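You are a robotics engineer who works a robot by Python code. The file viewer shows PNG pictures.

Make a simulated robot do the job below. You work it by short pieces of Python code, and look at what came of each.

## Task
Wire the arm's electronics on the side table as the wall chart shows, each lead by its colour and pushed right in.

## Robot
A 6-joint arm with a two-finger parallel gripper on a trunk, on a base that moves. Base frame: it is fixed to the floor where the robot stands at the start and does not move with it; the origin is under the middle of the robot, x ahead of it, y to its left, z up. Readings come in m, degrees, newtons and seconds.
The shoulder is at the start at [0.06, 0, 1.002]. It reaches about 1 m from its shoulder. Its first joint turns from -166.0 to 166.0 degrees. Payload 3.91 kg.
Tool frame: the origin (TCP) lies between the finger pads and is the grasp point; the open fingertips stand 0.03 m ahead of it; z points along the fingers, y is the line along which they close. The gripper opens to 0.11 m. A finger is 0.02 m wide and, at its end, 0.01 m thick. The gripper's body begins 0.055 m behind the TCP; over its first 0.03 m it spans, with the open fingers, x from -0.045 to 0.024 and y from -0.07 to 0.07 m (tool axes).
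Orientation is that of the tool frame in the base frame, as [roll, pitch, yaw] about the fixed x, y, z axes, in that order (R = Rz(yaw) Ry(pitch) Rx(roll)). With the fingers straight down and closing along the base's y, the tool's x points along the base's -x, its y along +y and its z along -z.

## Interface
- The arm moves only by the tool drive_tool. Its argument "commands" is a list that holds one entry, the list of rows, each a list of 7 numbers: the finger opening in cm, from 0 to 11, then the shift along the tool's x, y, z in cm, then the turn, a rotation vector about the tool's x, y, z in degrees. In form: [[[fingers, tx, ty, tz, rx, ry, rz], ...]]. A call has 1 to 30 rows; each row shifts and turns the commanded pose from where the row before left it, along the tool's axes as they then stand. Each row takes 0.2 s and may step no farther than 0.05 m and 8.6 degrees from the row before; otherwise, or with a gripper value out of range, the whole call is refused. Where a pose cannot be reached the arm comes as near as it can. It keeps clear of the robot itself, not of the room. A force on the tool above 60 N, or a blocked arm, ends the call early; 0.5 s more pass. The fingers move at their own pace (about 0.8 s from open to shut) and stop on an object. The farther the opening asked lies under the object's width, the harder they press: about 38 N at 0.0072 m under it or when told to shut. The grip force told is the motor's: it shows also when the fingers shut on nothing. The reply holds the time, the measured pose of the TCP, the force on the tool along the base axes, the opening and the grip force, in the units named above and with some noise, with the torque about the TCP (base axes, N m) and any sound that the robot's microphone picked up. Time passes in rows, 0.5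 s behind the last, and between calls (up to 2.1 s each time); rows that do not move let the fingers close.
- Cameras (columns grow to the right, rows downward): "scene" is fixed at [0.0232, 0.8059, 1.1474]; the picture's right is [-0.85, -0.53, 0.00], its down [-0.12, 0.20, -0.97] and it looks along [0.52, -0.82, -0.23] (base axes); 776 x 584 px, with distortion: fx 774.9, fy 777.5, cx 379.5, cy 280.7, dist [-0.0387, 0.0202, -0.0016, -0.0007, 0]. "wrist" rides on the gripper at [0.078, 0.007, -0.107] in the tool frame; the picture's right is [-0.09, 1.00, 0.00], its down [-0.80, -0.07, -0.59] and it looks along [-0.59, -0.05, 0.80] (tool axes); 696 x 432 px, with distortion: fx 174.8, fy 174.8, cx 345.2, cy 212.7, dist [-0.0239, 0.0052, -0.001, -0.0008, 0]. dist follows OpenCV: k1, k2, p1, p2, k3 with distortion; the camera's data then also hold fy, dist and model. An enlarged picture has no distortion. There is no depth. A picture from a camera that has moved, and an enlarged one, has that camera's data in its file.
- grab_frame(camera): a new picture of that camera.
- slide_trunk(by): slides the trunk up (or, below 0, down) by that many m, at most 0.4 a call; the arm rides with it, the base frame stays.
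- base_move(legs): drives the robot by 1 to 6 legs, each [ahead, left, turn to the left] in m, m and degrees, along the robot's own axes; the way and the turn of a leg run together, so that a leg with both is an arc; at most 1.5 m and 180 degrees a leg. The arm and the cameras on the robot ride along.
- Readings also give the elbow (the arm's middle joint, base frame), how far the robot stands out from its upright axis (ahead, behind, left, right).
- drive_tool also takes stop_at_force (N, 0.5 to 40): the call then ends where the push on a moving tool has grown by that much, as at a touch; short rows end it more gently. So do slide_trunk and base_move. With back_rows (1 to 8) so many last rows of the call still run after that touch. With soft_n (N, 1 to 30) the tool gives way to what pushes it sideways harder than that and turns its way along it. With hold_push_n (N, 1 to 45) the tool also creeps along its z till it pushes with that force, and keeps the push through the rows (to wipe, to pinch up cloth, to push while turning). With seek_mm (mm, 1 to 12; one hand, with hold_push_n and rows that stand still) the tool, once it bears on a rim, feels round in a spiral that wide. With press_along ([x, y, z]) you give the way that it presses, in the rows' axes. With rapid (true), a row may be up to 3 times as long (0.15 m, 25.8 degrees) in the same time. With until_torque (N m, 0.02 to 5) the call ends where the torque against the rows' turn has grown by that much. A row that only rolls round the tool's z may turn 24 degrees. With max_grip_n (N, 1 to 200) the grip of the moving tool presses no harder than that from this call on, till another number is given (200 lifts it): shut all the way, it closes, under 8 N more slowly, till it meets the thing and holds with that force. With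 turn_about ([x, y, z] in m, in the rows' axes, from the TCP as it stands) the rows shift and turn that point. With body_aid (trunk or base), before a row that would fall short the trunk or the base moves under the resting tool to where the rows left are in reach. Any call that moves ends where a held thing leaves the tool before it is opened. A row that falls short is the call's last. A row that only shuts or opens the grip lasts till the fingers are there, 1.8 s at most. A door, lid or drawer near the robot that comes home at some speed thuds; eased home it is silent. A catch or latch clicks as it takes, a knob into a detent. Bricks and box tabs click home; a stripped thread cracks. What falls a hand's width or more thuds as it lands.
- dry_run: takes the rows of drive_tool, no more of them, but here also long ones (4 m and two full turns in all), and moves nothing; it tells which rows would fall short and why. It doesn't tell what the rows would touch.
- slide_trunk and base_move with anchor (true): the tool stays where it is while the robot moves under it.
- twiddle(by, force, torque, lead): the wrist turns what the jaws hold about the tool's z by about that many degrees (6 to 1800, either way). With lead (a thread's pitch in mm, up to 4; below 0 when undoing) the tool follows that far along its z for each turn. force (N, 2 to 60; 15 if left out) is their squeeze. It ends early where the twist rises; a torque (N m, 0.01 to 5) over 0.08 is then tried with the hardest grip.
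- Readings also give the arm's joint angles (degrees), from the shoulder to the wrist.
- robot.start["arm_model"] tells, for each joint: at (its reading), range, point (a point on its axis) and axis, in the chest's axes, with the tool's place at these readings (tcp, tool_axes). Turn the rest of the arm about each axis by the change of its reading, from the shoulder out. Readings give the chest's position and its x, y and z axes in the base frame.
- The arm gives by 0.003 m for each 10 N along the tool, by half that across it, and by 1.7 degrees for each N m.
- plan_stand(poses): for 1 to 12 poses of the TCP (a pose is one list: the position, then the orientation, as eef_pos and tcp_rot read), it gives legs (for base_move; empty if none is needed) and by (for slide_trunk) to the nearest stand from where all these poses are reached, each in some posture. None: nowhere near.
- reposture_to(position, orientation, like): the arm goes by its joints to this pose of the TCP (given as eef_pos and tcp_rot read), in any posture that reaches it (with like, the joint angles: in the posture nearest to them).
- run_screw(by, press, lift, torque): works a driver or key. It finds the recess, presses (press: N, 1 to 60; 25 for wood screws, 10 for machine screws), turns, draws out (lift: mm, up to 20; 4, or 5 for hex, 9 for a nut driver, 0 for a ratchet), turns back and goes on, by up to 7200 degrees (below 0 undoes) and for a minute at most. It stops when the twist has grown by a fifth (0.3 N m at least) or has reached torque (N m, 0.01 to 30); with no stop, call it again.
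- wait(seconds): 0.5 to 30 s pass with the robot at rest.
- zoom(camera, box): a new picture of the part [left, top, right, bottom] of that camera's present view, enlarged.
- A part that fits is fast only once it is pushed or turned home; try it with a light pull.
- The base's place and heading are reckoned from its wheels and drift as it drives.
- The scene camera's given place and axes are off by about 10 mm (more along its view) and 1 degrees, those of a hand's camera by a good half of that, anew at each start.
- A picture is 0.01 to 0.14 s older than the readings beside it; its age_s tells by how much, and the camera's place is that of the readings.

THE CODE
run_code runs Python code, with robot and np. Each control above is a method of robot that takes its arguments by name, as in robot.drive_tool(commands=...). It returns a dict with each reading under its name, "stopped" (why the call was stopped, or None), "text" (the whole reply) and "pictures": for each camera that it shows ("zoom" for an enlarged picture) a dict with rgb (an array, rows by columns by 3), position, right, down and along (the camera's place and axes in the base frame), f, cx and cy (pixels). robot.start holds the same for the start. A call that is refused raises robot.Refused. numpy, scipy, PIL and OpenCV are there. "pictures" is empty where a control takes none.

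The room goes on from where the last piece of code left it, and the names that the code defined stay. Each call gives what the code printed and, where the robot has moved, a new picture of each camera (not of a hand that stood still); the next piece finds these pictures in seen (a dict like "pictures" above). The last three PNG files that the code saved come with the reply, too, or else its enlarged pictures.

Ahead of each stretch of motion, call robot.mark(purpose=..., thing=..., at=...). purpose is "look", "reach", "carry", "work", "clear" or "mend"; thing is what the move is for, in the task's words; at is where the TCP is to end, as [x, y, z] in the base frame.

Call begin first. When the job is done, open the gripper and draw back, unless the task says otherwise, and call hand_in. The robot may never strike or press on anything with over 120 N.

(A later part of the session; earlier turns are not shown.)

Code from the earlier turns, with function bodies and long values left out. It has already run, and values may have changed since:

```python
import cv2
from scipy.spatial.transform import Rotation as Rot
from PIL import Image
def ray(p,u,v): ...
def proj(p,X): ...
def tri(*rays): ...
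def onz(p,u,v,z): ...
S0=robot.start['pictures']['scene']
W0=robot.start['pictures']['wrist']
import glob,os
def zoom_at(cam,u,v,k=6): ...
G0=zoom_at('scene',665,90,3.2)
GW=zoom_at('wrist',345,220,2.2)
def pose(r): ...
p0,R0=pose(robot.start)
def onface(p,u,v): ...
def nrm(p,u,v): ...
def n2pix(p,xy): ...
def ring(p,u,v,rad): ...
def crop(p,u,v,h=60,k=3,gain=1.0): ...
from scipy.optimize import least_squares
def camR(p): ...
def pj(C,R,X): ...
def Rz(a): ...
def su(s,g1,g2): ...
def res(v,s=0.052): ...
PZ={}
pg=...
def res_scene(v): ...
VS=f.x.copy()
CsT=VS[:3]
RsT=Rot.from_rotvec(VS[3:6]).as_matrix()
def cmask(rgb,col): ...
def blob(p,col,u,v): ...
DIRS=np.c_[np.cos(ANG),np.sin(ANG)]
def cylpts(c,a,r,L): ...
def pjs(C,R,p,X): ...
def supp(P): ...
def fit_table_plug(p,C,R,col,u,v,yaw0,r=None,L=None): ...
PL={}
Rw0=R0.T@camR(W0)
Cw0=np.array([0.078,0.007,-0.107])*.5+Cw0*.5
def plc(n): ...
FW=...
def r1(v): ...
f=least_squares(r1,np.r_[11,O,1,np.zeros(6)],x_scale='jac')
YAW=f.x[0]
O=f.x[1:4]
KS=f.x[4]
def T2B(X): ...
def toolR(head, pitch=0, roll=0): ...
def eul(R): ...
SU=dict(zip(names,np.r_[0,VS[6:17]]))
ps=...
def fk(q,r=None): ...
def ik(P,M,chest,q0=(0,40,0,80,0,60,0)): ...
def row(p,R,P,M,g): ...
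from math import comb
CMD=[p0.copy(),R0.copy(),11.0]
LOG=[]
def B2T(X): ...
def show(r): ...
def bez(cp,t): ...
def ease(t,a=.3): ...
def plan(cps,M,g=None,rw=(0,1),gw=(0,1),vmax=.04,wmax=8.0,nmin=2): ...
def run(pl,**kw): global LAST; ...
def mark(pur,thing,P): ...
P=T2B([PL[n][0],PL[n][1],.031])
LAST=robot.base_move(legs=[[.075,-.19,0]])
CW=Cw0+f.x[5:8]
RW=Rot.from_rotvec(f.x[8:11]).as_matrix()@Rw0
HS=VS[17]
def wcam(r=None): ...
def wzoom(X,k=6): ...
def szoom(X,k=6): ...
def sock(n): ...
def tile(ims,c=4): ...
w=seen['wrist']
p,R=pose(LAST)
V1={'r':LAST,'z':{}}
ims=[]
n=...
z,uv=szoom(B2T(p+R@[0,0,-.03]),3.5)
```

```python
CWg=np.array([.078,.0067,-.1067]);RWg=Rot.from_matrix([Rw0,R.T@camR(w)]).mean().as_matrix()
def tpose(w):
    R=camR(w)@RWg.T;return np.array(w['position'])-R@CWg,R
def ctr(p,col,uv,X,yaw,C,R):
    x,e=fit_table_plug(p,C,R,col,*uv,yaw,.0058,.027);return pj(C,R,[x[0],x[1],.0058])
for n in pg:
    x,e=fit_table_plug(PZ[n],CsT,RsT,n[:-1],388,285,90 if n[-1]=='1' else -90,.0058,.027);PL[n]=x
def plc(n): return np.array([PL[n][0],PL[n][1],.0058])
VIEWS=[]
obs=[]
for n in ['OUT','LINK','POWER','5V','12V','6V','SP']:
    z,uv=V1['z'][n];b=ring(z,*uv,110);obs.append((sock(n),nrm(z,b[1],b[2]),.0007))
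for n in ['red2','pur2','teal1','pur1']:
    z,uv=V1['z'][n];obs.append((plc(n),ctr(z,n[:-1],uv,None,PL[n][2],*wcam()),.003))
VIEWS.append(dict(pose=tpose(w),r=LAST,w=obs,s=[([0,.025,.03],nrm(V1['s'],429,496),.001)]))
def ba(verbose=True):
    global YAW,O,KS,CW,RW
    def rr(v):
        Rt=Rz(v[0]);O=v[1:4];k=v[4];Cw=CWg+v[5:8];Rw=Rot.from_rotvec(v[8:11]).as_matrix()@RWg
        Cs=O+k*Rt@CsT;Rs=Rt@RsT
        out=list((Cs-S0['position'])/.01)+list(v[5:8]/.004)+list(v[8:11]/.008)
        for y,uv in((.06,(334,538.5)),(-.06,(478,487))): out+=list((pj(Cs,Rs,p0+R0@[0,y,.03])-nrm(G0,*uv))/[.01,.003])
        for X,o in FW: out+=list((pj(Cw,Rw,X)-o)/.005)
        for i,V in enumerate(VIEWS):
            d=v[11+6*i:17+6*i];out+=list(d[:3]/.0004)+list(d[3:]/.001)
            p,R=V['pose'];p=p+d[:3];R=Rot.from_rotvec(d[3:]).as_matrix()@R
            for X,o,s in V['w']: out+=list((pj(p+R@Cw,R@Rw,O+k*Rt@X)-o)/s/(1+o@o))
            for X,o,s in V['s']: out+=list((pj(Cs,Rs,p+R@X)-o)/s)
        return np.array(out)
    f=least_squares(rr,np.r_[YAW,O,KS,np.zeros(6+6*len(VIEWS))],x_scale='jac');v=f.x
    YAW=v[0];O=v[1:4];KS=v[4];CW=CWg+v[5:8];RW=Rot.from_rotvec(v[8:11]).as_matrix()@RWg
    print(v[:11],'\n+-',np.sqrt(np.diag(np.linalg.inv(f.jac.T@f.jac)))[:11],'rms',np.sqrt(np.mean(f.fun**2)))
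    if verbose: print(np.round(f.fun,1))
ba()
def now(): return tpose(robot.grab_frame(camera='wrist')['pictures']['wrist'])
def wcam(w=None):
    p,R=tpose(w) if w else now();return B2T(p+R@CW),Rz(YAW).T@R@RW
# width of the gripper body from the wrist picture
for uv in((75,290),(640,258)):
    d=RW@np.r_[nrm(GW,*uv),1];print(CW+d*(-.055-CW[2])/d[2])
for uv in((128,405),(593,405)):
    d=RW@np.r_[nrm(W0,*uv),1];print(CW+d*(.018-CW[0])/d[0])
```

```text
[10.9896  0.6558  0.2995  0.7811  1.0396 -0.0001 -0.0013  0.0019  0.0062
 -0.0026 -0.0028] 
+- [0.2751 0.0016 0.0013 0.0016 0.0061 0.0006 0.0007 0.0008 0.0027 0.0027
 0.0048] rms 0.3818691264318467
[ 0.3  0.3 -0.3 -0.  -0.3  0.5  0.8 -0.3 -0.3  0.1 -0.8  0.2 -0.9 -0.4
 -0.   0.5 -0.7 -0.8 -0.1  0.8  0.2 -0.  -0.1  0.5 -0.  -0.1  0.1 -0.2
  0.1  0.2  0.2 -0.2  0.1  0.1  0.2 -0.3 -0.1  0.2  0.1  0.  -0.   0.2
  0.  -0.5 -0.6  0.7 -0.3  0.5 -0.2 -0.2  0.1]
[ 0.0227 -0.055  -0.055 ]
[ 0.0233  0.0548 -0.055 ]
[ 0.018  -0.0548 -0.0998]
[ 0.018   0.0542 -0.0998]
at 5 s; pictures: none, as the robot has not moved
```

```python
def grasp_pose(x,roll=0,zg=.0255,xg=-.0015):
    M=toolR(x[2],0,roll);c=T2B([x[0],x[1],.0058]);return c-M@[xg,0,zg],M
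P,M=grasp_pose(PL['red1'],-4,.0265)
H=P-M[:,2]*.035
run(plan([H-M[:,2]*.07,H],M,g=2.4,rw=(0,.85),vmax=.035))
def look(socks,plugs,add=True):
    w=robot.grab_frame(camera='wrist')['pictures']['wrist'];C,R=wcam(w);obs=[];ims=[];Z={}
    for n in socks:
        z,uv=wzoom(sock(n));Z[n]=z
        rad=max(np.abs(n2pix(z,pj(C,R,sock(n)+.0087*np.r_[0,d]))-uv).max() for d in DIRS)
        b=ring(z,*uv,rad*1.3+15);print(n,b and (np.round(np.array(b[1:3])-uv,1),round(b[6],3)));ims.append(crop(z,*uv,150,1))
        if b and b[0]<25:
            e=cv2.fitEllipse(np.array([n2pix(z,pj(C,R,sock(n)+.0087*np.r_[0,d])) for d in DIRS],np.float32))
            if abs(e[1][1]/b[4]-1)<.06 and abs(e[1][0]/b[3]-1)<.1: obs.append((sock(n),nrm(z,*(np.array(b[1:3])-(np.array(e[0])-uv))),.0007))
            else: print('  size off',e[1],b[3:5])
    for n in plugs:
        z,uv=wzoom(plc(n));Z[n]=z;x,e=fit_table_plug(z,C,R,n[:-1],*uv,PL[n][2],.0058,.027);print(n,x[:3],round(e,2),PL[n][:3]);ims.append(crop(z,*uv,150,1))
        obs.append((plc(n),pj(C,R,[x[0],x[1],.0058]),.004))
    if add: VIEWS.append(dict(pose=tpose(w),r=LAST,w=obs,s=[]))
    tile(ims).save('a.png');return Z
Z=look(['POWER','LINK','GLOVE','5V'],['red1','teal1','pur1'])
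p,R=now();print(p-CMD[0],Rot.from_matrix(R@CMD[1].T).as_rotvec(degrees=True))
zs,uv=szoom(B2T(p+R@[0,0,.035]),6);Image.fromarray(zs['rgb']).save('b.png')
for y in(.012,-.012): print(n2pix(zs,pj(CsT,RsT,B2T(p+R@[-.01,y,.03]))))
```

```text
{'stopped': None, 'time_s': 7.9, 'eef_pos': [0.6179, 0.1682, 0.8482], 'tcp_rot': [-176.2, 0.1, -78.8], 'ft_force': [-0.3, -0.2, -0.8], 'wrist_torque': [0.02, -0.05, 0.0], 'width': 0.0233, 'gripper_force': 0.1}
rows 9 err mm [ 0.9282 -2.8512 -0.2792] deg [0.0597 0.2155 0.2594]
POWER (array([-1.3, -3.7]), 1.0)
LINK (array([-2. , -4.4]), 1.0)
GLOVE (array([-2.7, -7. ]), 1.0)
Traceback (most recent call last):
  File "code18", line 21, in <module>
    Z=look(['POWER','LINK','GLOVE','5V'],['red1','teal1','pur1'])
  File "code18", line 11, in look
    b=ring(z,*uv,rad*1.3+15);print(n,b and (np.round(np.array(b[1:3])-uv,1),round(b[6],3)));ims.append(crop(z,*uv,150,1))
  File "code7", line 16, in ring
    big=cv2.resize(sub,None,fx=4,fy=4,interpolation=cv2.INTER_CUBIC)
cv2.error: OpenCV(4.12.0) /io/opencv/modules/imgproc/src/resize.cpp:4208: error: (-215:Assertion failed) !ssize.empty() in function 'resize'
at 8 s; pictures: scene, wrist, 115_zoom.png, 117_zoom.png, 119_zoom.png
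```

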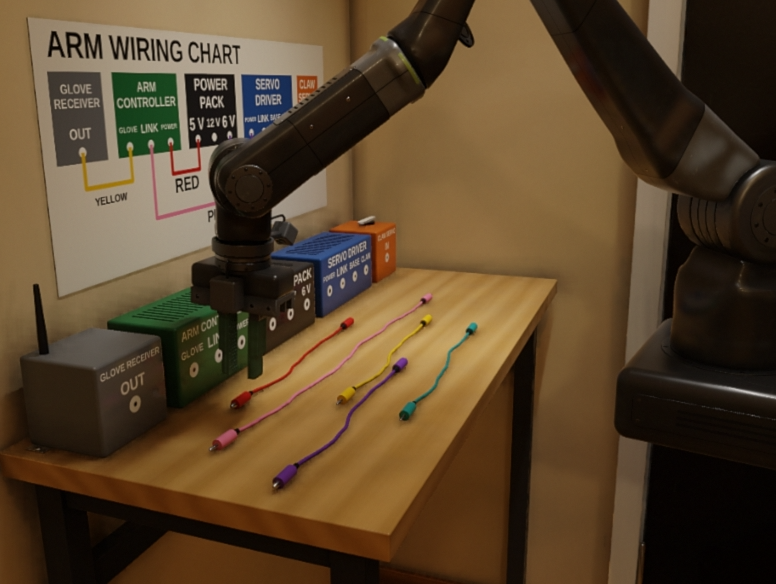

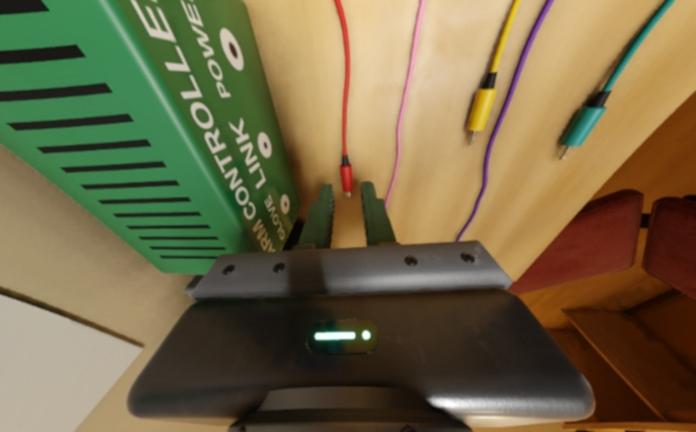

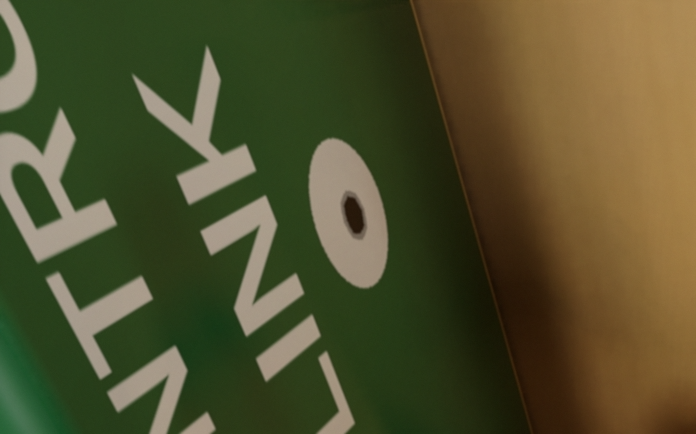

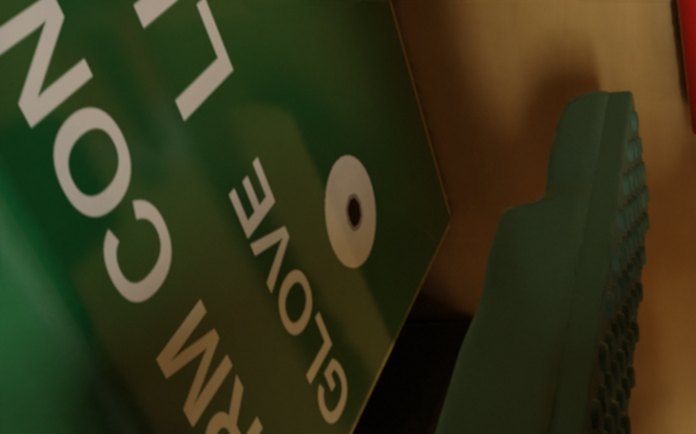

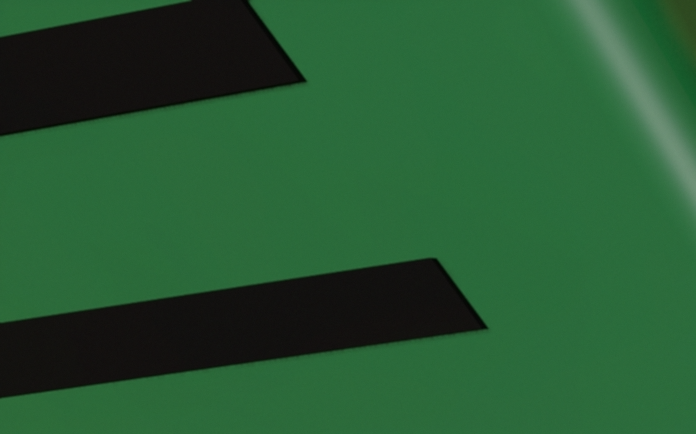

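```python
Z=look(['POWER','LINK','GLOVE'],['red1','teal1'])
p,R=now();print(p-CMD[0],Rot.from_matrix(R@CMD[1].T).as_rotvec(degrees=True))
for r in (robot.start,VIEWS[0]['r'],LAST):
    print('read',r['eef_pos'],'cam',tpose(r['pictures']['wrist'])[0] if 'wrist' in r['pictures'] else None,'fk',fk(r['joint angles'],r)[0])
print(VIEWS[0]['pose'][0],p)
ba()
zs,uv=szoom(B2T(p+R@[0,0,.035]),6);Image.fromarray(zs['rgb']).save('b.png');Image.fromarray(Z['red1']['rgb']).save('c.png')
for y in(.0117,-.0117): print(n2pix(zs,pj(CsT,RsT,B2T(p+R@[-.01,y,.03]))),n2pix(Z['red1'],pj(CW,RW,[.01,y,.03])))
```

```text
POWER (array([-1.3, -3.7]), 1.0)
LINK (array([-2. , -4.4]), 1.0)
GLOVE (array([-2.6, -7. ]), 1.0)
red1 [-0.0547 -0.1141 90.7037] 1.74 [-0.0561 -0.1128 89.9512]
teal1 [-0.2414 -0.1484 92.5491] 2.48 [-0.2445 -0.1481 92.2107]
[ 0.001   0.     -0.0011] [-0.004   0.2947  0.1228]
read [0.1281, 0.3228, 1.1316] cam [0.1268 0.3221 1.1303] fk [0.1291 0.3203 1.1317]
read [0.5114, 0.1429, 1.0028] cam None fk [0.5135 0.1424 1.004 ]
read [0.6179, 0.1682, 0.8482] cam None fk [0.6188 0.1704 0.8494]
[0.5121 0.1435 1.0021] [0.618  0.1711 0.8474]
[10.9457  0.6571  0.3009  0.7789  1.0475  0.0003 -0.0014  0.001   0.0052
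 -0.0022 -0.0027] 
+- [0.2328 0.0007 0.0008 0.0008 0.003  0.0006 0.0006 0.0006 0.0019 0.0019
 0.0039] rms 0.45796897546678017
[-0.   0.8 -0.2  0.1 -0.4  0.3  0.6 -0.3 -0.3 -0.4 -0.9 -0.3 -0.9 -0.8
 -0.   1.  -0.7 -1.2 -0.2  1.2  0.1  0.1  0.1 -0.1 -0.  -0.  -0.1 -0.5
 -0.1  0.2  0.2 -0.1  0.1  0.2  0.2 -0.3 -0.1  0.2  0.  -0.1 -0.1  0.3
  0.  -0.4 -0.5  0.6 -0.1  0.4 -0.2 -0.  -0.5  0.  -0.1  0.7  0.  -0.
  0.2 -0.3  0.4 -0.2 -1.   0.2  0.7  1.   0.7 -0.   0. ]
[414.4301 297.3095] [422.1798 231.2096]
[310.1329 275.6562] [259.5542 243.4044]
at 8 s; pictures: a.png, b.png, c.png
```

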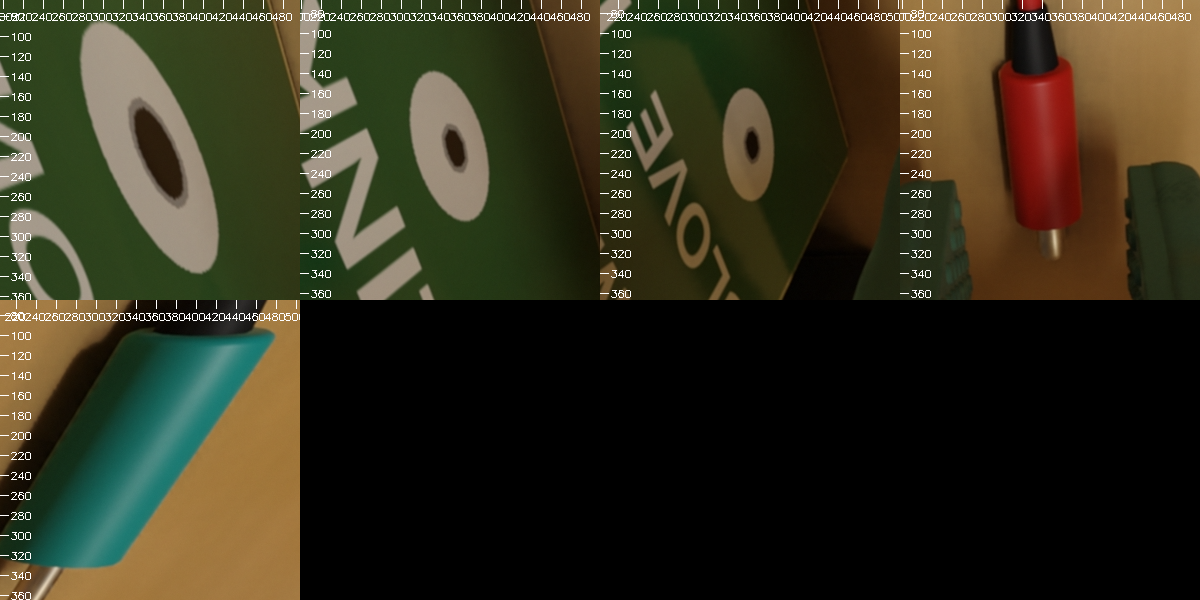

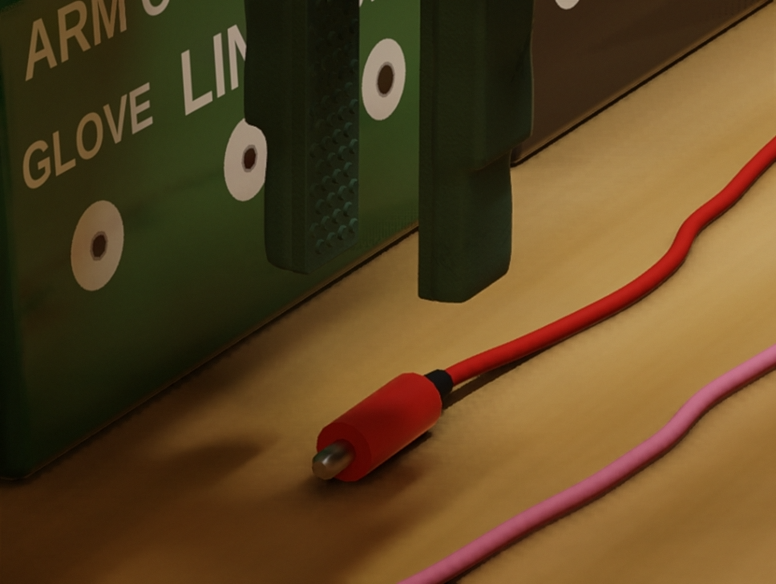

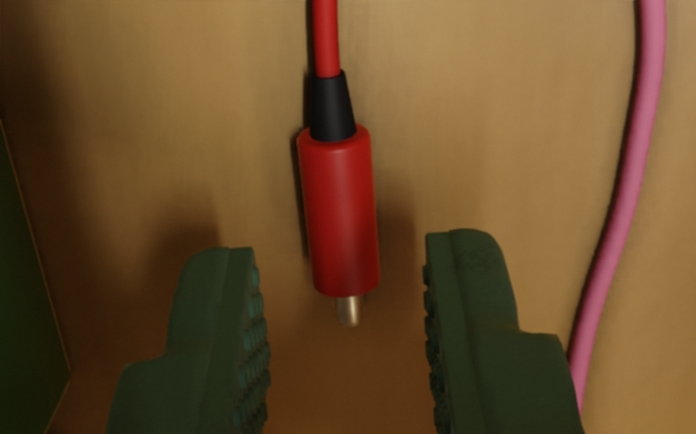

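```python
FW=[([.0101,.0556,.03],nrm(GW,493,124)),([.0101,-.0556,.03],nrm(GW,214,146)),([.0101,.0123,.03],nrm(Z['red1'],426,233))]+[([.0101,-.0123,.03],nrm(Z['red1'],253,247))]
FW+=FW[2:]*3
VIEWS[1]['s']=[([-.0101,.0123,.03],nrm(zs,418,298),.0006),([-.0101,-.0123,.03],nrm(zs,306,275),.0006)]
for V in VIEWS: V['w']=[o for o in V['w'] if o[2]<.001]+[(o[0],o[1],.01) for o in V['w'] if o[2]>.001]
ba()
def fit_stereo(views,col,x0,r=None,L=None,pitch=True):
    hs=[supp(blob(p,col,*n2pix(p,pj(C,R,x0[:3]))))+.4 for p,C,R in views]
    def rr(x):
        a=np.array([np.cos(x[3]),np.sin(x[3]),np.tan(x[4]) if pitch else 0])
        X=cylpts(x[:3],a,r or x[5],L or x[6])
        return np.concatenate([supp(pjs(C,R,p,X))-h for (p,C,R),h in zip(views,hs)])
    f=least_squares(rr,[*x0[:3],np.radians(x0[3]),0,.0058,.027],loss='cauchy',x_scale=[.001,.001,.001,.03,.03,.001,.001])
    x=f.x.copy();x[3:5]=np.degrees(x[3:5]);return x,np.sqrt(np.mean(f.fun**2))
C,R=wcam()
for n in('red1','teal1'):
    print(n,fit_stereo([(Z[n],C,R),(PZ[n],CsT,RsT)],n[:-1],[*plc(n),PL[n][2]]))
pp,RR=VIEWS[0]['pose']
for n in('red2','pur2','teal1','pur1'):
    print(n,fit_stereo([(V1['z'][n][0],B2T(pp+RR@CW),Rz(YAW).T@RR@RW),(PZ[n],CsT,RsT)],n[:-1],[*plc(n),PL[n][2]]))
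```

```text
[10.7837  0.6576  0.3006  0.7788  1.0495  0.001  -0.001   0.0007  0.0058
 -0.003  -0.0001] 
+- [0.2251 0.0007 0.0006 0.0005 0.0027 0.0004 0.0004 0.0005 0.002  0.0019
 0.0038] rms 0.3086926417051926
[ 0.   1.1 -0.2  0.2 -0.3  0.2  0.7 -0.4 -0.  -0.4 -0.6 -0.4 -0.6 -0.4
  0.2  0.4 -0.2 -0.1 -0.1  0.4 -0.2 -0.1 -0.1  0.4 -0.2 -0.1 -0.1  0.4
 -0.2 -0.1 -0.1  0.4 -0.2 -0.   0.1 -0.1 -0.  -0.  -0.2 -0.4 -0.1  0.3
  0.2  0.   0.1  0.3  0.2 -0.3 -0.2  0.2 -0.  -0.2 -0.2  0.1  0.  -0.1
 -0.2  0.2 -0.   0.1 -0.  -0.3 -0.2  0.1 -0.2  0.4  0.  -0.1  0.3 -0.3
  0.5 -0.1 -0.8  0.2  0.5  0.4  0.3  0.   0.  -0.8 -0.1  0.   0. ]
red1 (array([-0.0555, -0.1133,  0.0056, 90.51  , -1.351 ,  0.0058,  0.0272]), np.float64(1.402372086154597))
teal1 (array([-0.2444, -0.1482,  0.0056, 91.9443, -0.3543,  0.0058,  0.0271]), np.float64(1.513488119054447))
red2 (array([ -0.0533,  -0.4226,   0.0055, -88.5333,   0.1794,   0.0057,
         0.027 ]), np.float64(1.9192071970477727))
pur2 (array([ -0.1879,  -0.2809,   0.0056, -89.7588,  -0.3242,   0.0056,
         0.0266]), np.float64(1.9798593626790475))
teal1 (array([-0.244 , -0.1488,  0.0054, 91.8379, -1.3605,  0.0056,  0.0267]), np.float64(1.0364959031440975))
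pur1 (array([-0.1868,  0.0288,  0.0056, 89.7103, -1.3081,  0.0057,  0.027 ]), np.float64(1.6003539733359633))
at 8 s; pictures: none, as the robot has not moved
```

```python
def sync():
    CMD[0],CMD[1]=now()
def grip(g,n=1):
    global LAST
    LAST=robot.drive_tool(commands=[[[g,0,0,0,0,0,0]]*n]);CMD[2]=g;show(LAST)
def cat(*segs):
    save=list(CMD);rows=[];out=[]
    for s in segs:
        if isinstance(s,(int,float)):
            rows.append([float(s),0,0,0,0,0,0]);CMD[2]=s;out.append(tuple(CMD))
        else:
            a,b=s();rows+=a;out+=b;CMD[:]=list(b[-1])
    CMD[:]=save;return rows,out
PL['red1'][:3]=[-.0555,-.1133,90.5]
P,M=grasp_pose(PL['red1'],-4,.0265);sync()
run(cat(lambda:plan([P],M,vmax=.012),0))
p,R=now();print(p-P,Rot.from_matrix(R@M.T).as_rotvec(degrees=True))
def hand_views(k=6):
    p,R=now();X=B2T(p+R@[-.008,0,.026]);zw,_=wzoom(X,k);zs,_=szoom(X,6)
    Image.fromarray(zw['rgb']).save('b.png');Image.fromarray(zs['rgb']).save('c.png');return zw,zs
zw,zs=hand_views()
```

```text
{'stopped': None, 'time_s': 9.9, 'eef_pos': [0.6217, 0.1717, 0.8121], 'tcp_rot': [-175.8, -0.3, -78.8], 'ft_force': [0.2, -0.5, 0.5], 'wrist_torque': [0.02, 0.0, 0.0], 'width': 0.0106, 'gripper_force': 38.1}
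rows 6 err mm [0.6274 0.6296 0.7329] deg [-0.2553 -0.2546 -0.0832]
[-0.0009  0.0004  0.0009] [-0.2201 -0.1434 -0.1153]
at 10 s; pictures: scene, wrist, b.png, c.png
```

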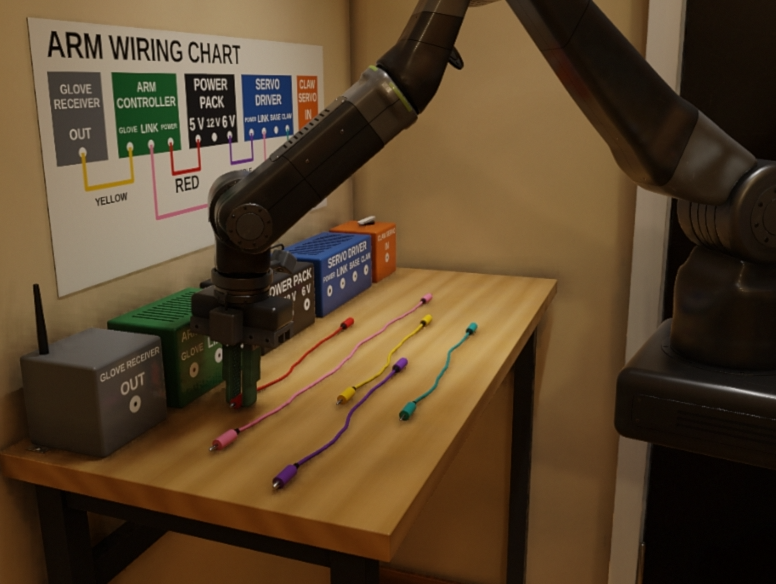

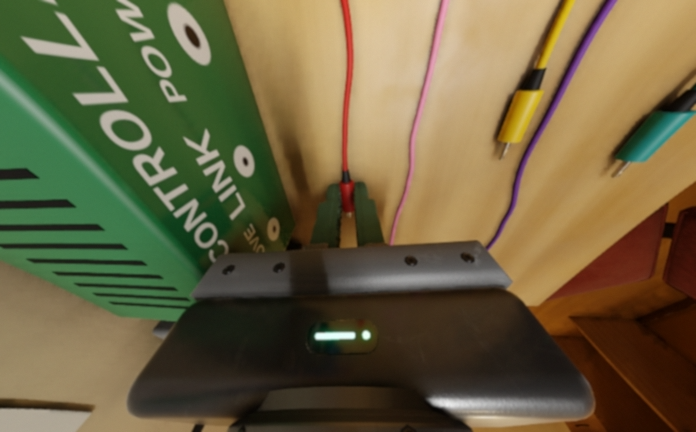

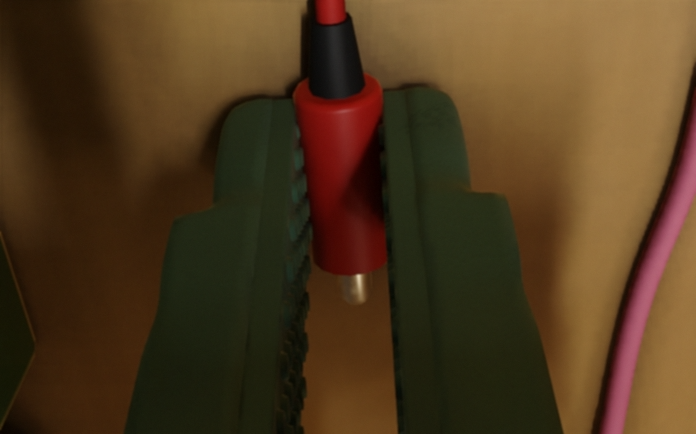

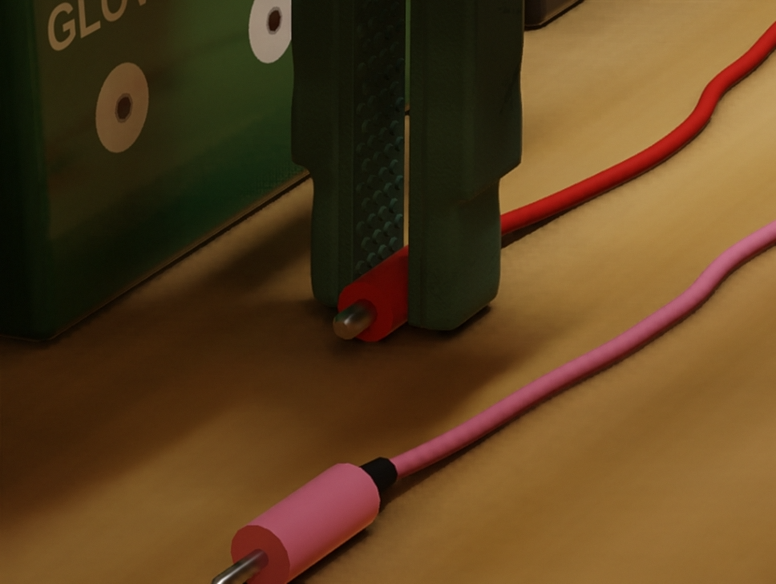

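```python
def TV(x,y,z): return Rz(YAW)@np.array([x,y,z],float)
def pre_pose(sn,tipx,zg,gap=.005):
    M=toolR(0);return T2B(sock(sn))+TV(-gap,0,0)-M@[tipx,0,zg],M
P,M=pre_pose('POWER',-.0257,.0268)
mark('carry','red lead to arm controller POWER',P+TV(.015,0,0))
run(plan([CMD[0]+TV(0,0,.07),P+TV(-.05,0,.0),P],M,rw=(.18,.95),vmax=.03))
zw,zs=hand_views()
Z=look(['5V','LINK','GLOVE','12V'],[])
p,R=now();print(p-P,Rot.from_matrix(R@M.T).as_rotvec(degrees=True))
```

```text
{'stopped': None, 'time_s': 14.2, 'eef_pos': [0.6678, 0.0777, 0.8475], 'tcp_rot': [-179.8, 0.2, -169.3], 'ft_force': [0.0, 1.1, 0.2], 'wrist_torque': [0.0, 0.03, 0.0], 'width': 0.0106, 'gripper_force': 37.6}
rows 19 err mm [-0.9036 -0.3309  2.3258] deg [-0.1592 -0.2338 -0.0841]
5V (array([4.9, 3.9]), 1.0)
LINK (array([4.7, 3.4]), 1.0)
GLOVE (array([4.7, 2.8]), 1.0)
12V (array([6. , 4.1]), 1.0)
[0.001  0.0006 0.0005] [-0.0878 -0.2012 -0.0638]
at 14 s; pictures: scene, wrist, b.png, c.png, a.png
```

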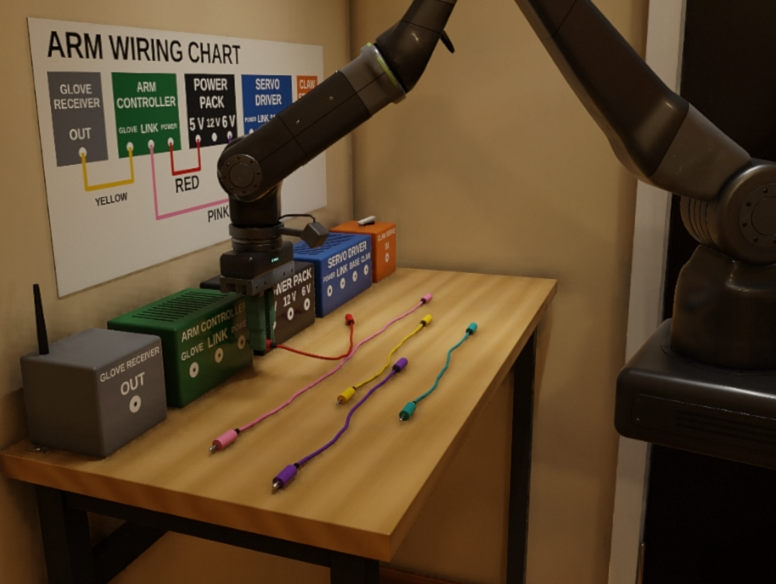

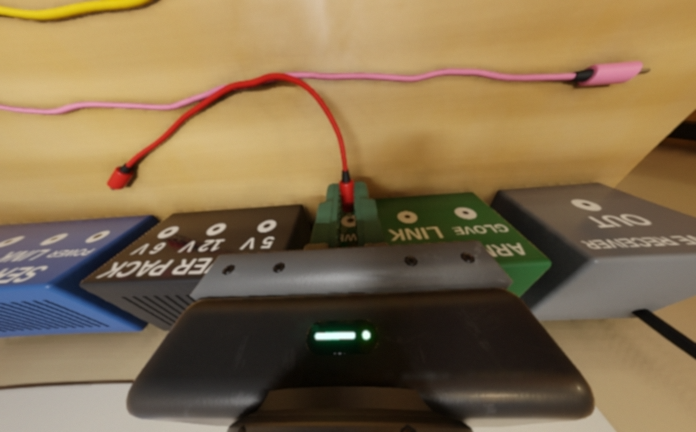

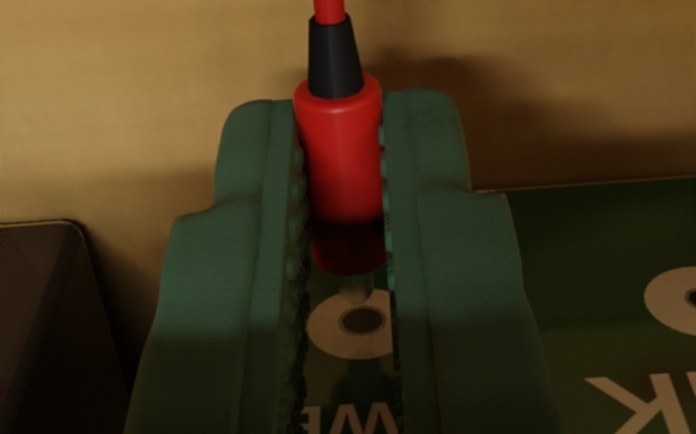

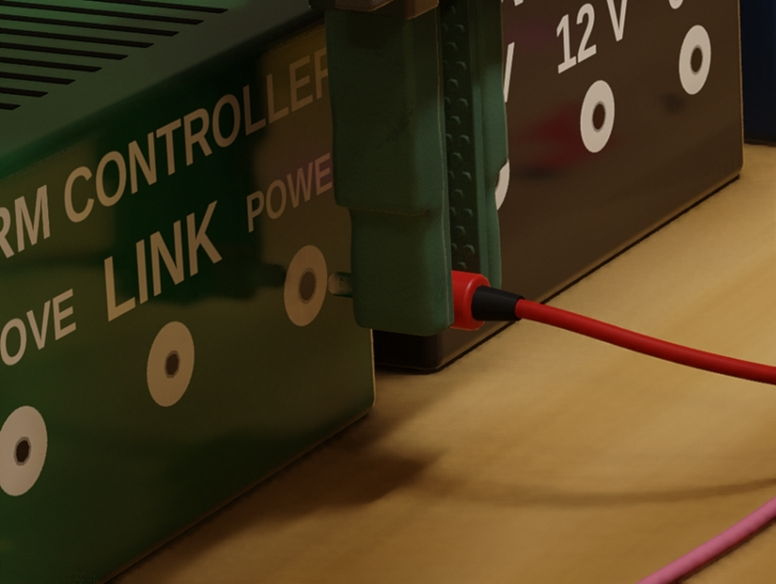

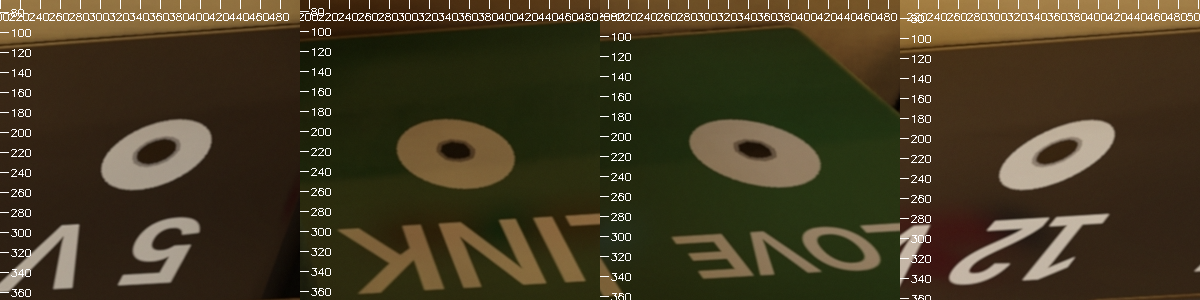

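```python
VIEWS.pop()
Z=look(['OUT','GLOVE','LINK','5V','12V','6V','SP','SL','SB'],[]);ba(False)
def pnp(V=None):
    V=V or VIEWS[-1];p,R=V['pose'];C0=B2T(p+R@CW);R0_=Rz(YAW).T@R@RW
    def rr(d):
        C=C0+d[:3];R=Rot.from_rotvec(d[3:]).as_matrix()@R0_
        return np.r_[d[:3]/.001,d[3:]/.002,np.concatenate([(pj(C,R,X)-o)/s/(1+o@o) for X,o,s in V['w'] if s<.001])]
    f=least_squares(rr,np.zeros(6),x_scale=.001);print('pnp',f.x*1000,np.sqrt(np.mean(f.fun**2)))
    return C0+f.x[:3],Rot.from_rotvec(f.x[3:]).as_matrix()@R0_
C,R=pnp()
def mag(p,u0,v0,w,h,k=4,gam=.6,marks=(),lines=()):
    u0=int(u0-w/2);v0=int(v0-h/2);a=np.pad(p['rgb'],((400,400),(400,400),(0,0)))[v0+400:v0+400+h,u0+400:u0+400+w]
    s=cv2.resize((255*(a/255.)**gam).astype(np.uint8),None,fx=k,fy=k,interpolation=cv2.INTER_CUBIC)
    T=lambda q:(int((q[0]-u0+.5)*k),int((q[1]-v0+.5)*k))
    for t in range(u0,u0+w):
        if t%10==0: x=T((t,0))[0];cv2.line(s,(x,0),(x,8),(255,255,255),1);cv2.putText(s,str(t),(x-12,20),0,.35,(255,255,255),1)
    for t in range(v0,v0+h):
        if t%10==0: y=T((0,t))[1];cv2.line(s,(0,y),(8,y),(255,255,255),1);cv2.putText(s,str(t),(10,y+4),0,.35,(255,255,255),1)
    for q in marks: cv2.drawMarker(s,T(q),(0,255,255),0,7,1)
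    for L in lines: cv2.polylines(s,[np.array([T(q) for q in L])],False,(0,255,0),1)
    return s
def axis_view(sn,zw,zs,C,R):
    ax=[sock(sn)+np.array([-d,0,0])/KS for d in np.arange(0,.0601,.005)]
    ms=[n2pix(zs,pj(CsT,RsT,X)) for X in ax];mw=[n2pix(zw,pj(C,R,X)) for X in ax]
    Image.fromarray(mag(zs,*np.mean(ms,0)-[10,0],290,130,marks=ms)).save('b.png')
    Image.fromarray(mag(zw,*np.mean(mw,0)+[0,20],160,390,3,marks=mw)).save('c.png')
    print('scene axis',ms[0],ms[1],ms[-2],'wrist axis',mw[0],mw[1],mw[-2])
axis_view('POWER',zw,zs,C,R)
```

```text
OUT (array([6.5, 2.2]), 0.999)
GLOVE (array([4.7, 2.8]), 1.0)
LINK (array([4.7, 3.4]), 1.0)
5V (array([4.8, 3.9]), 1.0)
12V (array([5.9, 4.1]), 1.0)
6V (array([5.5, 4.4]), 0.999)
SP (array([7.6, 4.5]), 0.999)
SL (array([8.4, 4.9]), 0.999)
SB (array([12.6,  3.7]), 0.956)
  size off (27.83651351928711, 184.9932861328125) (28.01345443725586, 168.5775909423828)
[10.9871  0.6572  0.301   0.7788  1.0493  0.0009 -0.0013  0.0007  0.0059
 -0.0029 -0.0027] 
+- [0.1665 0.0006 0.0005 0.0005 0.0022 0.0004 0.0003 0.0004 0.001  0.0017
 0.0028] rms 0.3173851937121128
pnp [-0.1346 -0.1497  0.0771  0.0145  0.0361 -0.6033] 0.16490505372786138
scene axis [305.1161 285.2052] [324.6412 287.5692] [523.6231 311.6606] wrist axis [362.1149 321.7964] [359.8683 298.0107] [332.1069   4.0844]
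at 14 s; pictures: a.png, b.png, c.png
```

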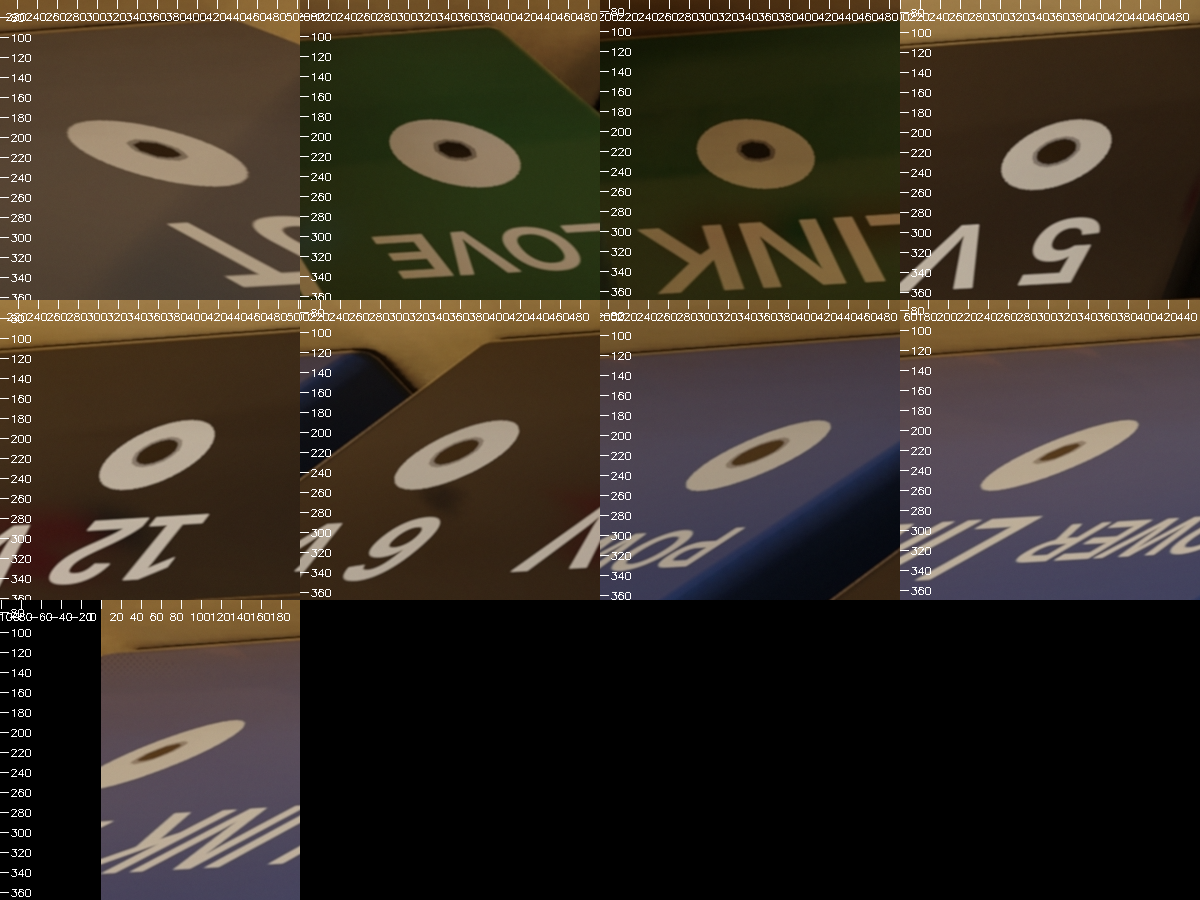

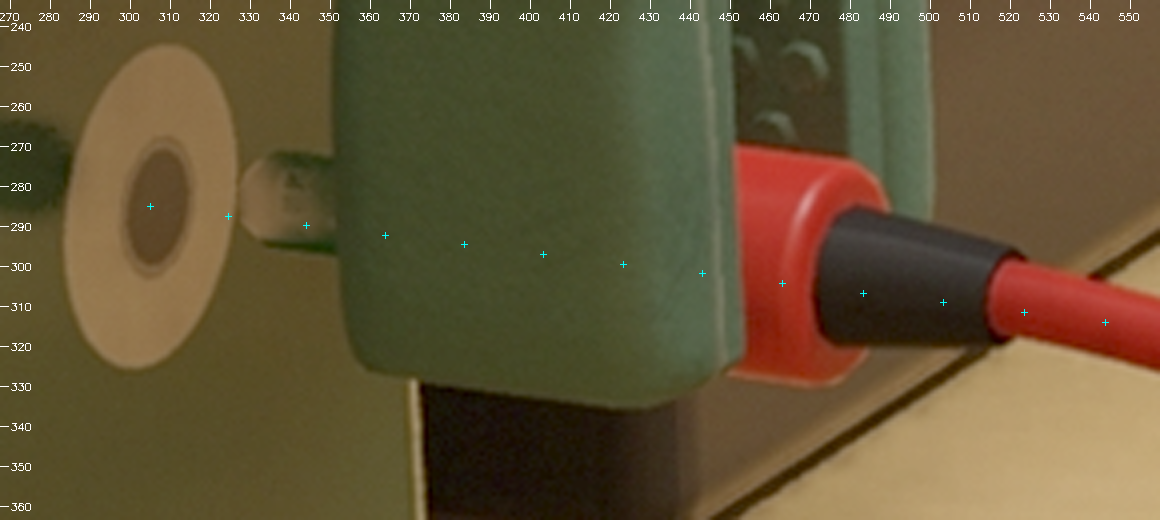

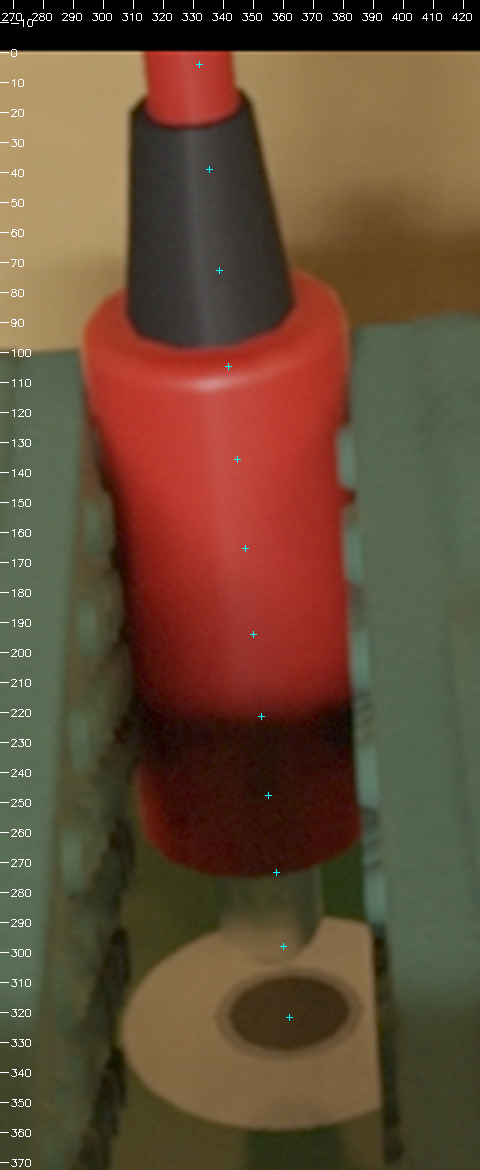

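```python
def offs(sn,zs,ps_,zw,pw,C,R):
    def rr(v): return np.r_[n2pix(zs,pj(CsT,RsT,sock(sn)+np.array([v[2],v[0],v[1]])/KS))-ps_,n2pix(zw,pj(C,R,sock(sn)+np.array([v[3],v[0],v[1]])/KS))-pw]
    v=least_squares(rr,[0,0,-.01,-.01],x_scale=.001).x;print('dy dz xs xw mm',v*1000);return v
v=offs('POWER',zs,(345,284),zw,(355,285),C,R);offs('POWER',zs,(525,308.5),zw,(328.5,5),C,R)
def steps(lst,g=None):
    p,R,g0=CMD;g=g0 if g is None else g;out=[(p,R,g0)]
    for d in lst: out.append((out[-1][0]+TV(*d)/1000,R,g))
    return [row(a[0],a[1],b[0],b[1],b[2]) for a,b in zip(out,out[1:])],out
def ftab(): return Rz(YAW).T@np.array(LAST['ft_force'])
def extra():
    print([l for l in LAST['text'].split('\n') if l.split(':')[0] not in('time_s','eef_pos','tcp_rot','ft_force','wrist_torque','width','gripper_force','joint angles','elbow','stands out','chest position','chest axes','robot x, y, heading','trunk travel left (down, up)',"joints allow a turn about the tool's z of")],'F table',ftab())
mark('work','push red plug into arm controller POWER',CMD[0]+TV(.0155,-v[0],-v[1]))
pre=now()[0]
run(steps([(3,-v[0]*1000,-v[1]*1000),(2,0,0)]+[(2,0,0)]*4+[(1.25,0,0)]*3),stop_at_force=22);extra()
print(Rz(YAW).T@(now()[0]-pre))
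zw,zs=hand_views()
```

```text
dy dz xs xw mm [-0.5218  1.2208 -9.9618 -8.6446]
dy dz xs xw mm [ -0.4622   0.5936 -55.1198 -55.158 ]
{'stopped': None, 'time_s': 16.4, 'eef_pos': [0.682, 0.0795, 0.8462], 'tcp_rot': [-179.8, -0.2, -169.3], 'ft_force': [-8.7, -0.9, 3.9], 'wrist_torque': [0.01, 0.19, 0.06], 'width': 0.0106, 'gripper_force': 38.0}
rows 9 err mm [-3.0471 -2.2355  2.2466] deg [-0.2338  0.1592 -0.0834]
['heard: snap'] F table [-8.7121  0.7746  3.9   ]
[ 0.0121 -0.0009 -0.0012]
at 16 s; pictures: scene, wrist, b.png, c.png
```

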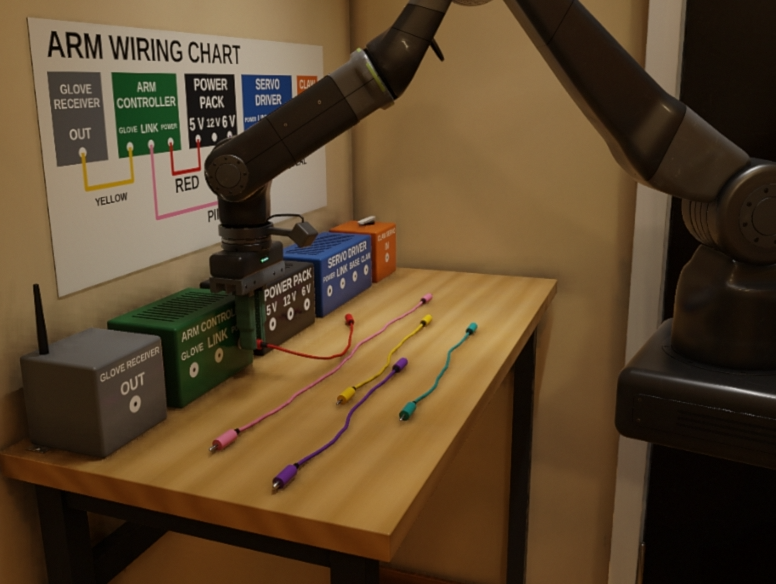

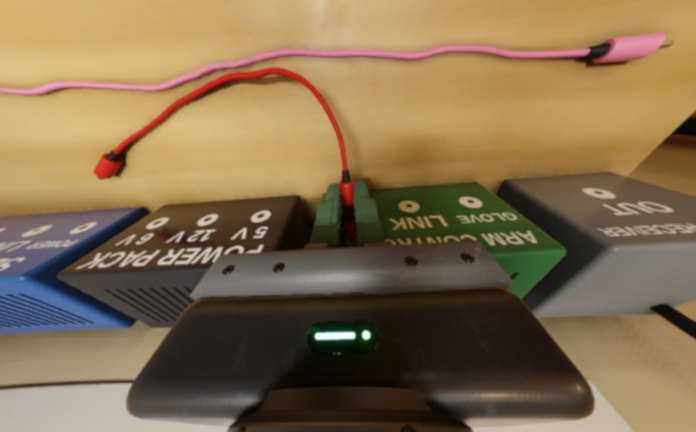

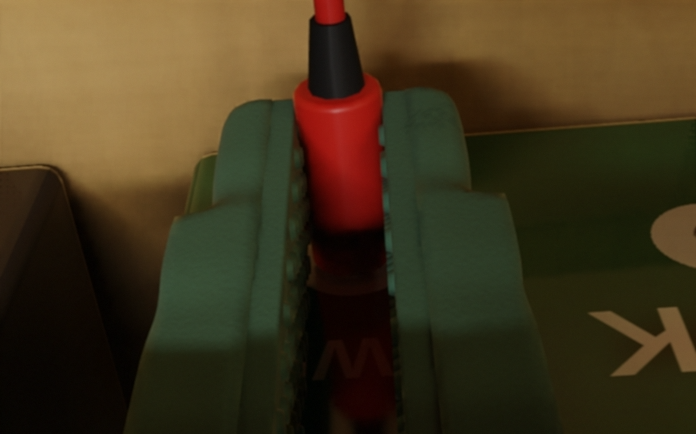

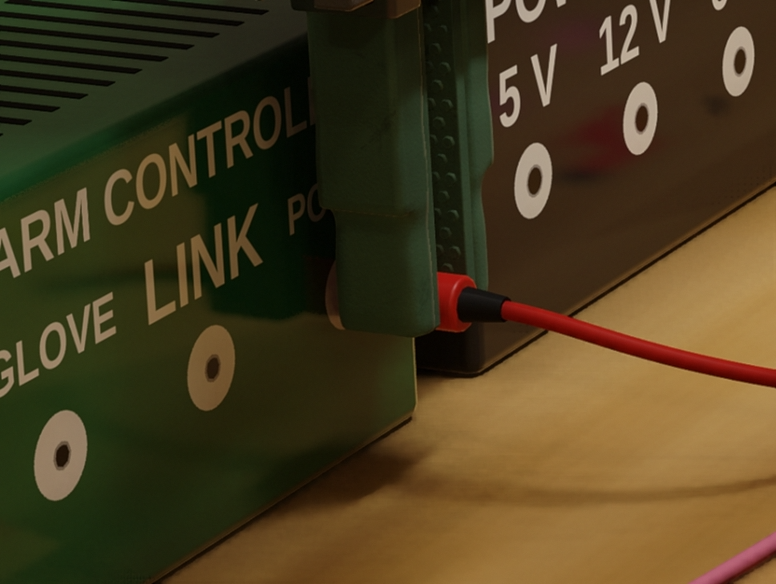

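```python
Z=look(['OUT','GLOVE','LINK','5V','12V','6V','SP'],[]);C,R=pnp();axis_view('POWER',zw,zs,C,R);os.remove('a.png')
```

```text
OUT (array([ 6.9, -7.6]), 0.999)
GLOVE (array([-2.3, -7.2]), 1.0)
LINK (array([-4.8, -6.9]), 1.0)
5V (array([-11. ,  -6.9]), 1.0)
12V (array([-11.6,  -6.5]), 1.0)
6V (array([-13.3,  -6.6]), 0.999)
SP (array([-13.5,  -6.7]), 0.999)
pnp [ 1.4875  1.208   0.0219 -1.0773 -0.7597 -0.2168] 0.5030239775166664
scene axis [346.6157 288.266 ] [366.2619 290.6447] [566.4784 314.8855] wrist axis [353.0903 259.4589] [350.5817 232.9995] [319.2454 -97.5234]
at 16 s; pictures: b.png, c.png
```

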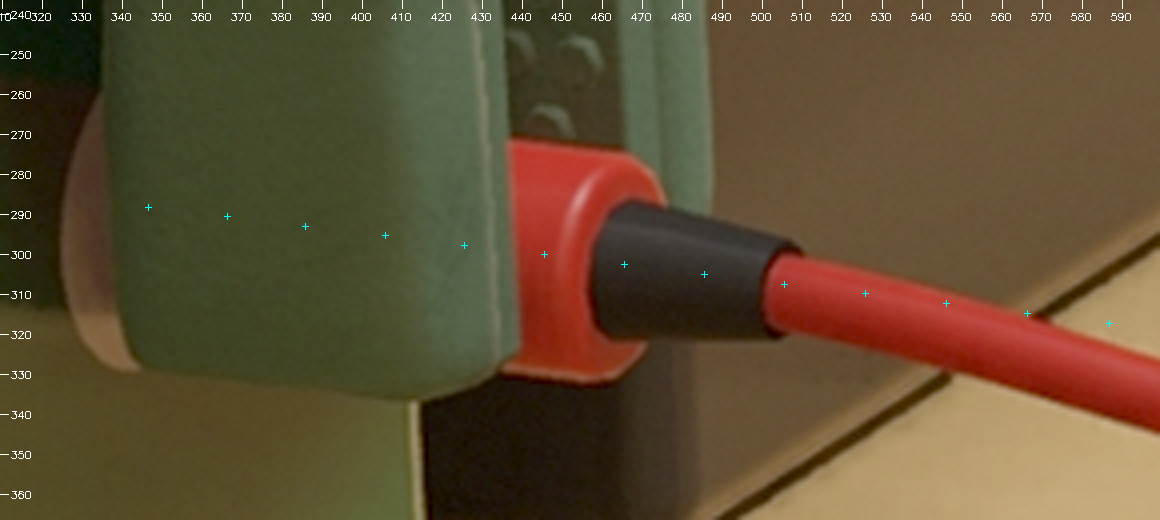

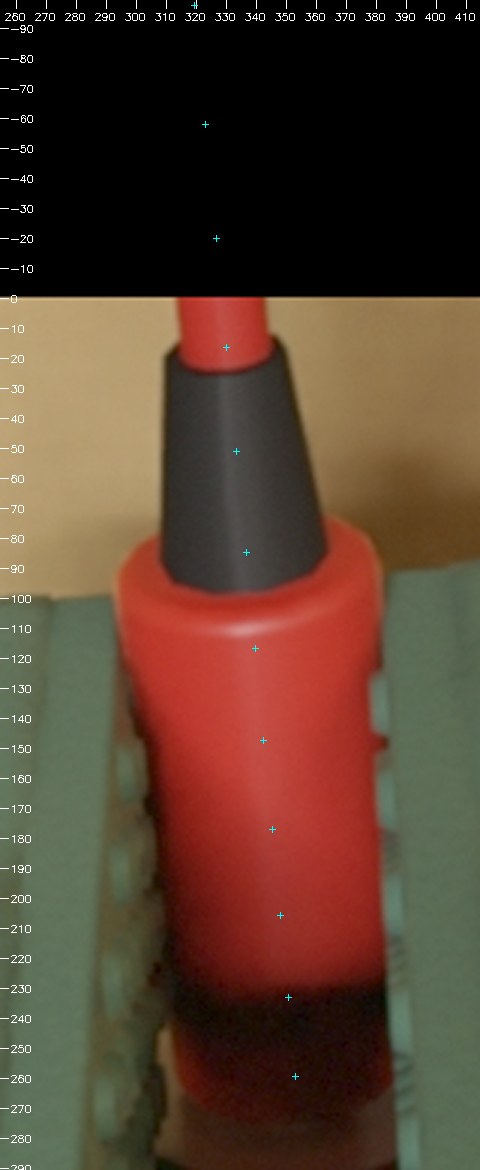

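```python
zs0=zs;X0=B2T(now()[0]+now()[1]@[-.008,0,.026])
run(steps([(1.2,0,.3),(1.2,0,.3)]),stop_at_force=18);extra()
zs,_=szoom(X0,6)
def shift(za,zb,u,v,h=30):
    t=za['rgb'][v-h:v+h,u-h:u+h];m=cv2.matchTemplate(zb['rgb'],t,cv2.TM_CCOEFF_NORMED);_,q,_,(x,y)=cv2.minMaxLoc(m)
    dx=.5*(m[y,x-1]-m[y,x+1])/(m[y,x-1]-2*m[y,x]+m[y,x+1]);dy=.5*(m[y-1,x]-m[y+1,x])/(m[y-1,x]-2*m[y,x]+m[y+1,x])
    return n2pix(za,nrm(zb,x+dx+h,y+dy+h))-[u,v],q
print(shift(zs0,zs,480,303))
Image.fromarray(zs['rgb']).save('c.png')
```

```text
{'stopped': None, 'time_s': 17.1, 'eef_pos': [0.6834, 0.0809, 0.8464], 'tcp_rot': [-179.8, -0.4, -169.3], 'ft_force': [-11.5, -1.0, 2.2], 'wrist_torque': [0.01, 0.3, 0.0], 'width': 0.0106, 'gripper_force': 37.4}
rows 2 err mm [-4.0031 -1.2929  1.8466] deg [-0.271   0.3557 -0.083 ]
[] F table [-11.4798   1.2101   2.2   ]
(array([-6.8054, -1.3061]), 0.9911971092224121)
at 17 s; pictures: scene, wrist, c.png
```

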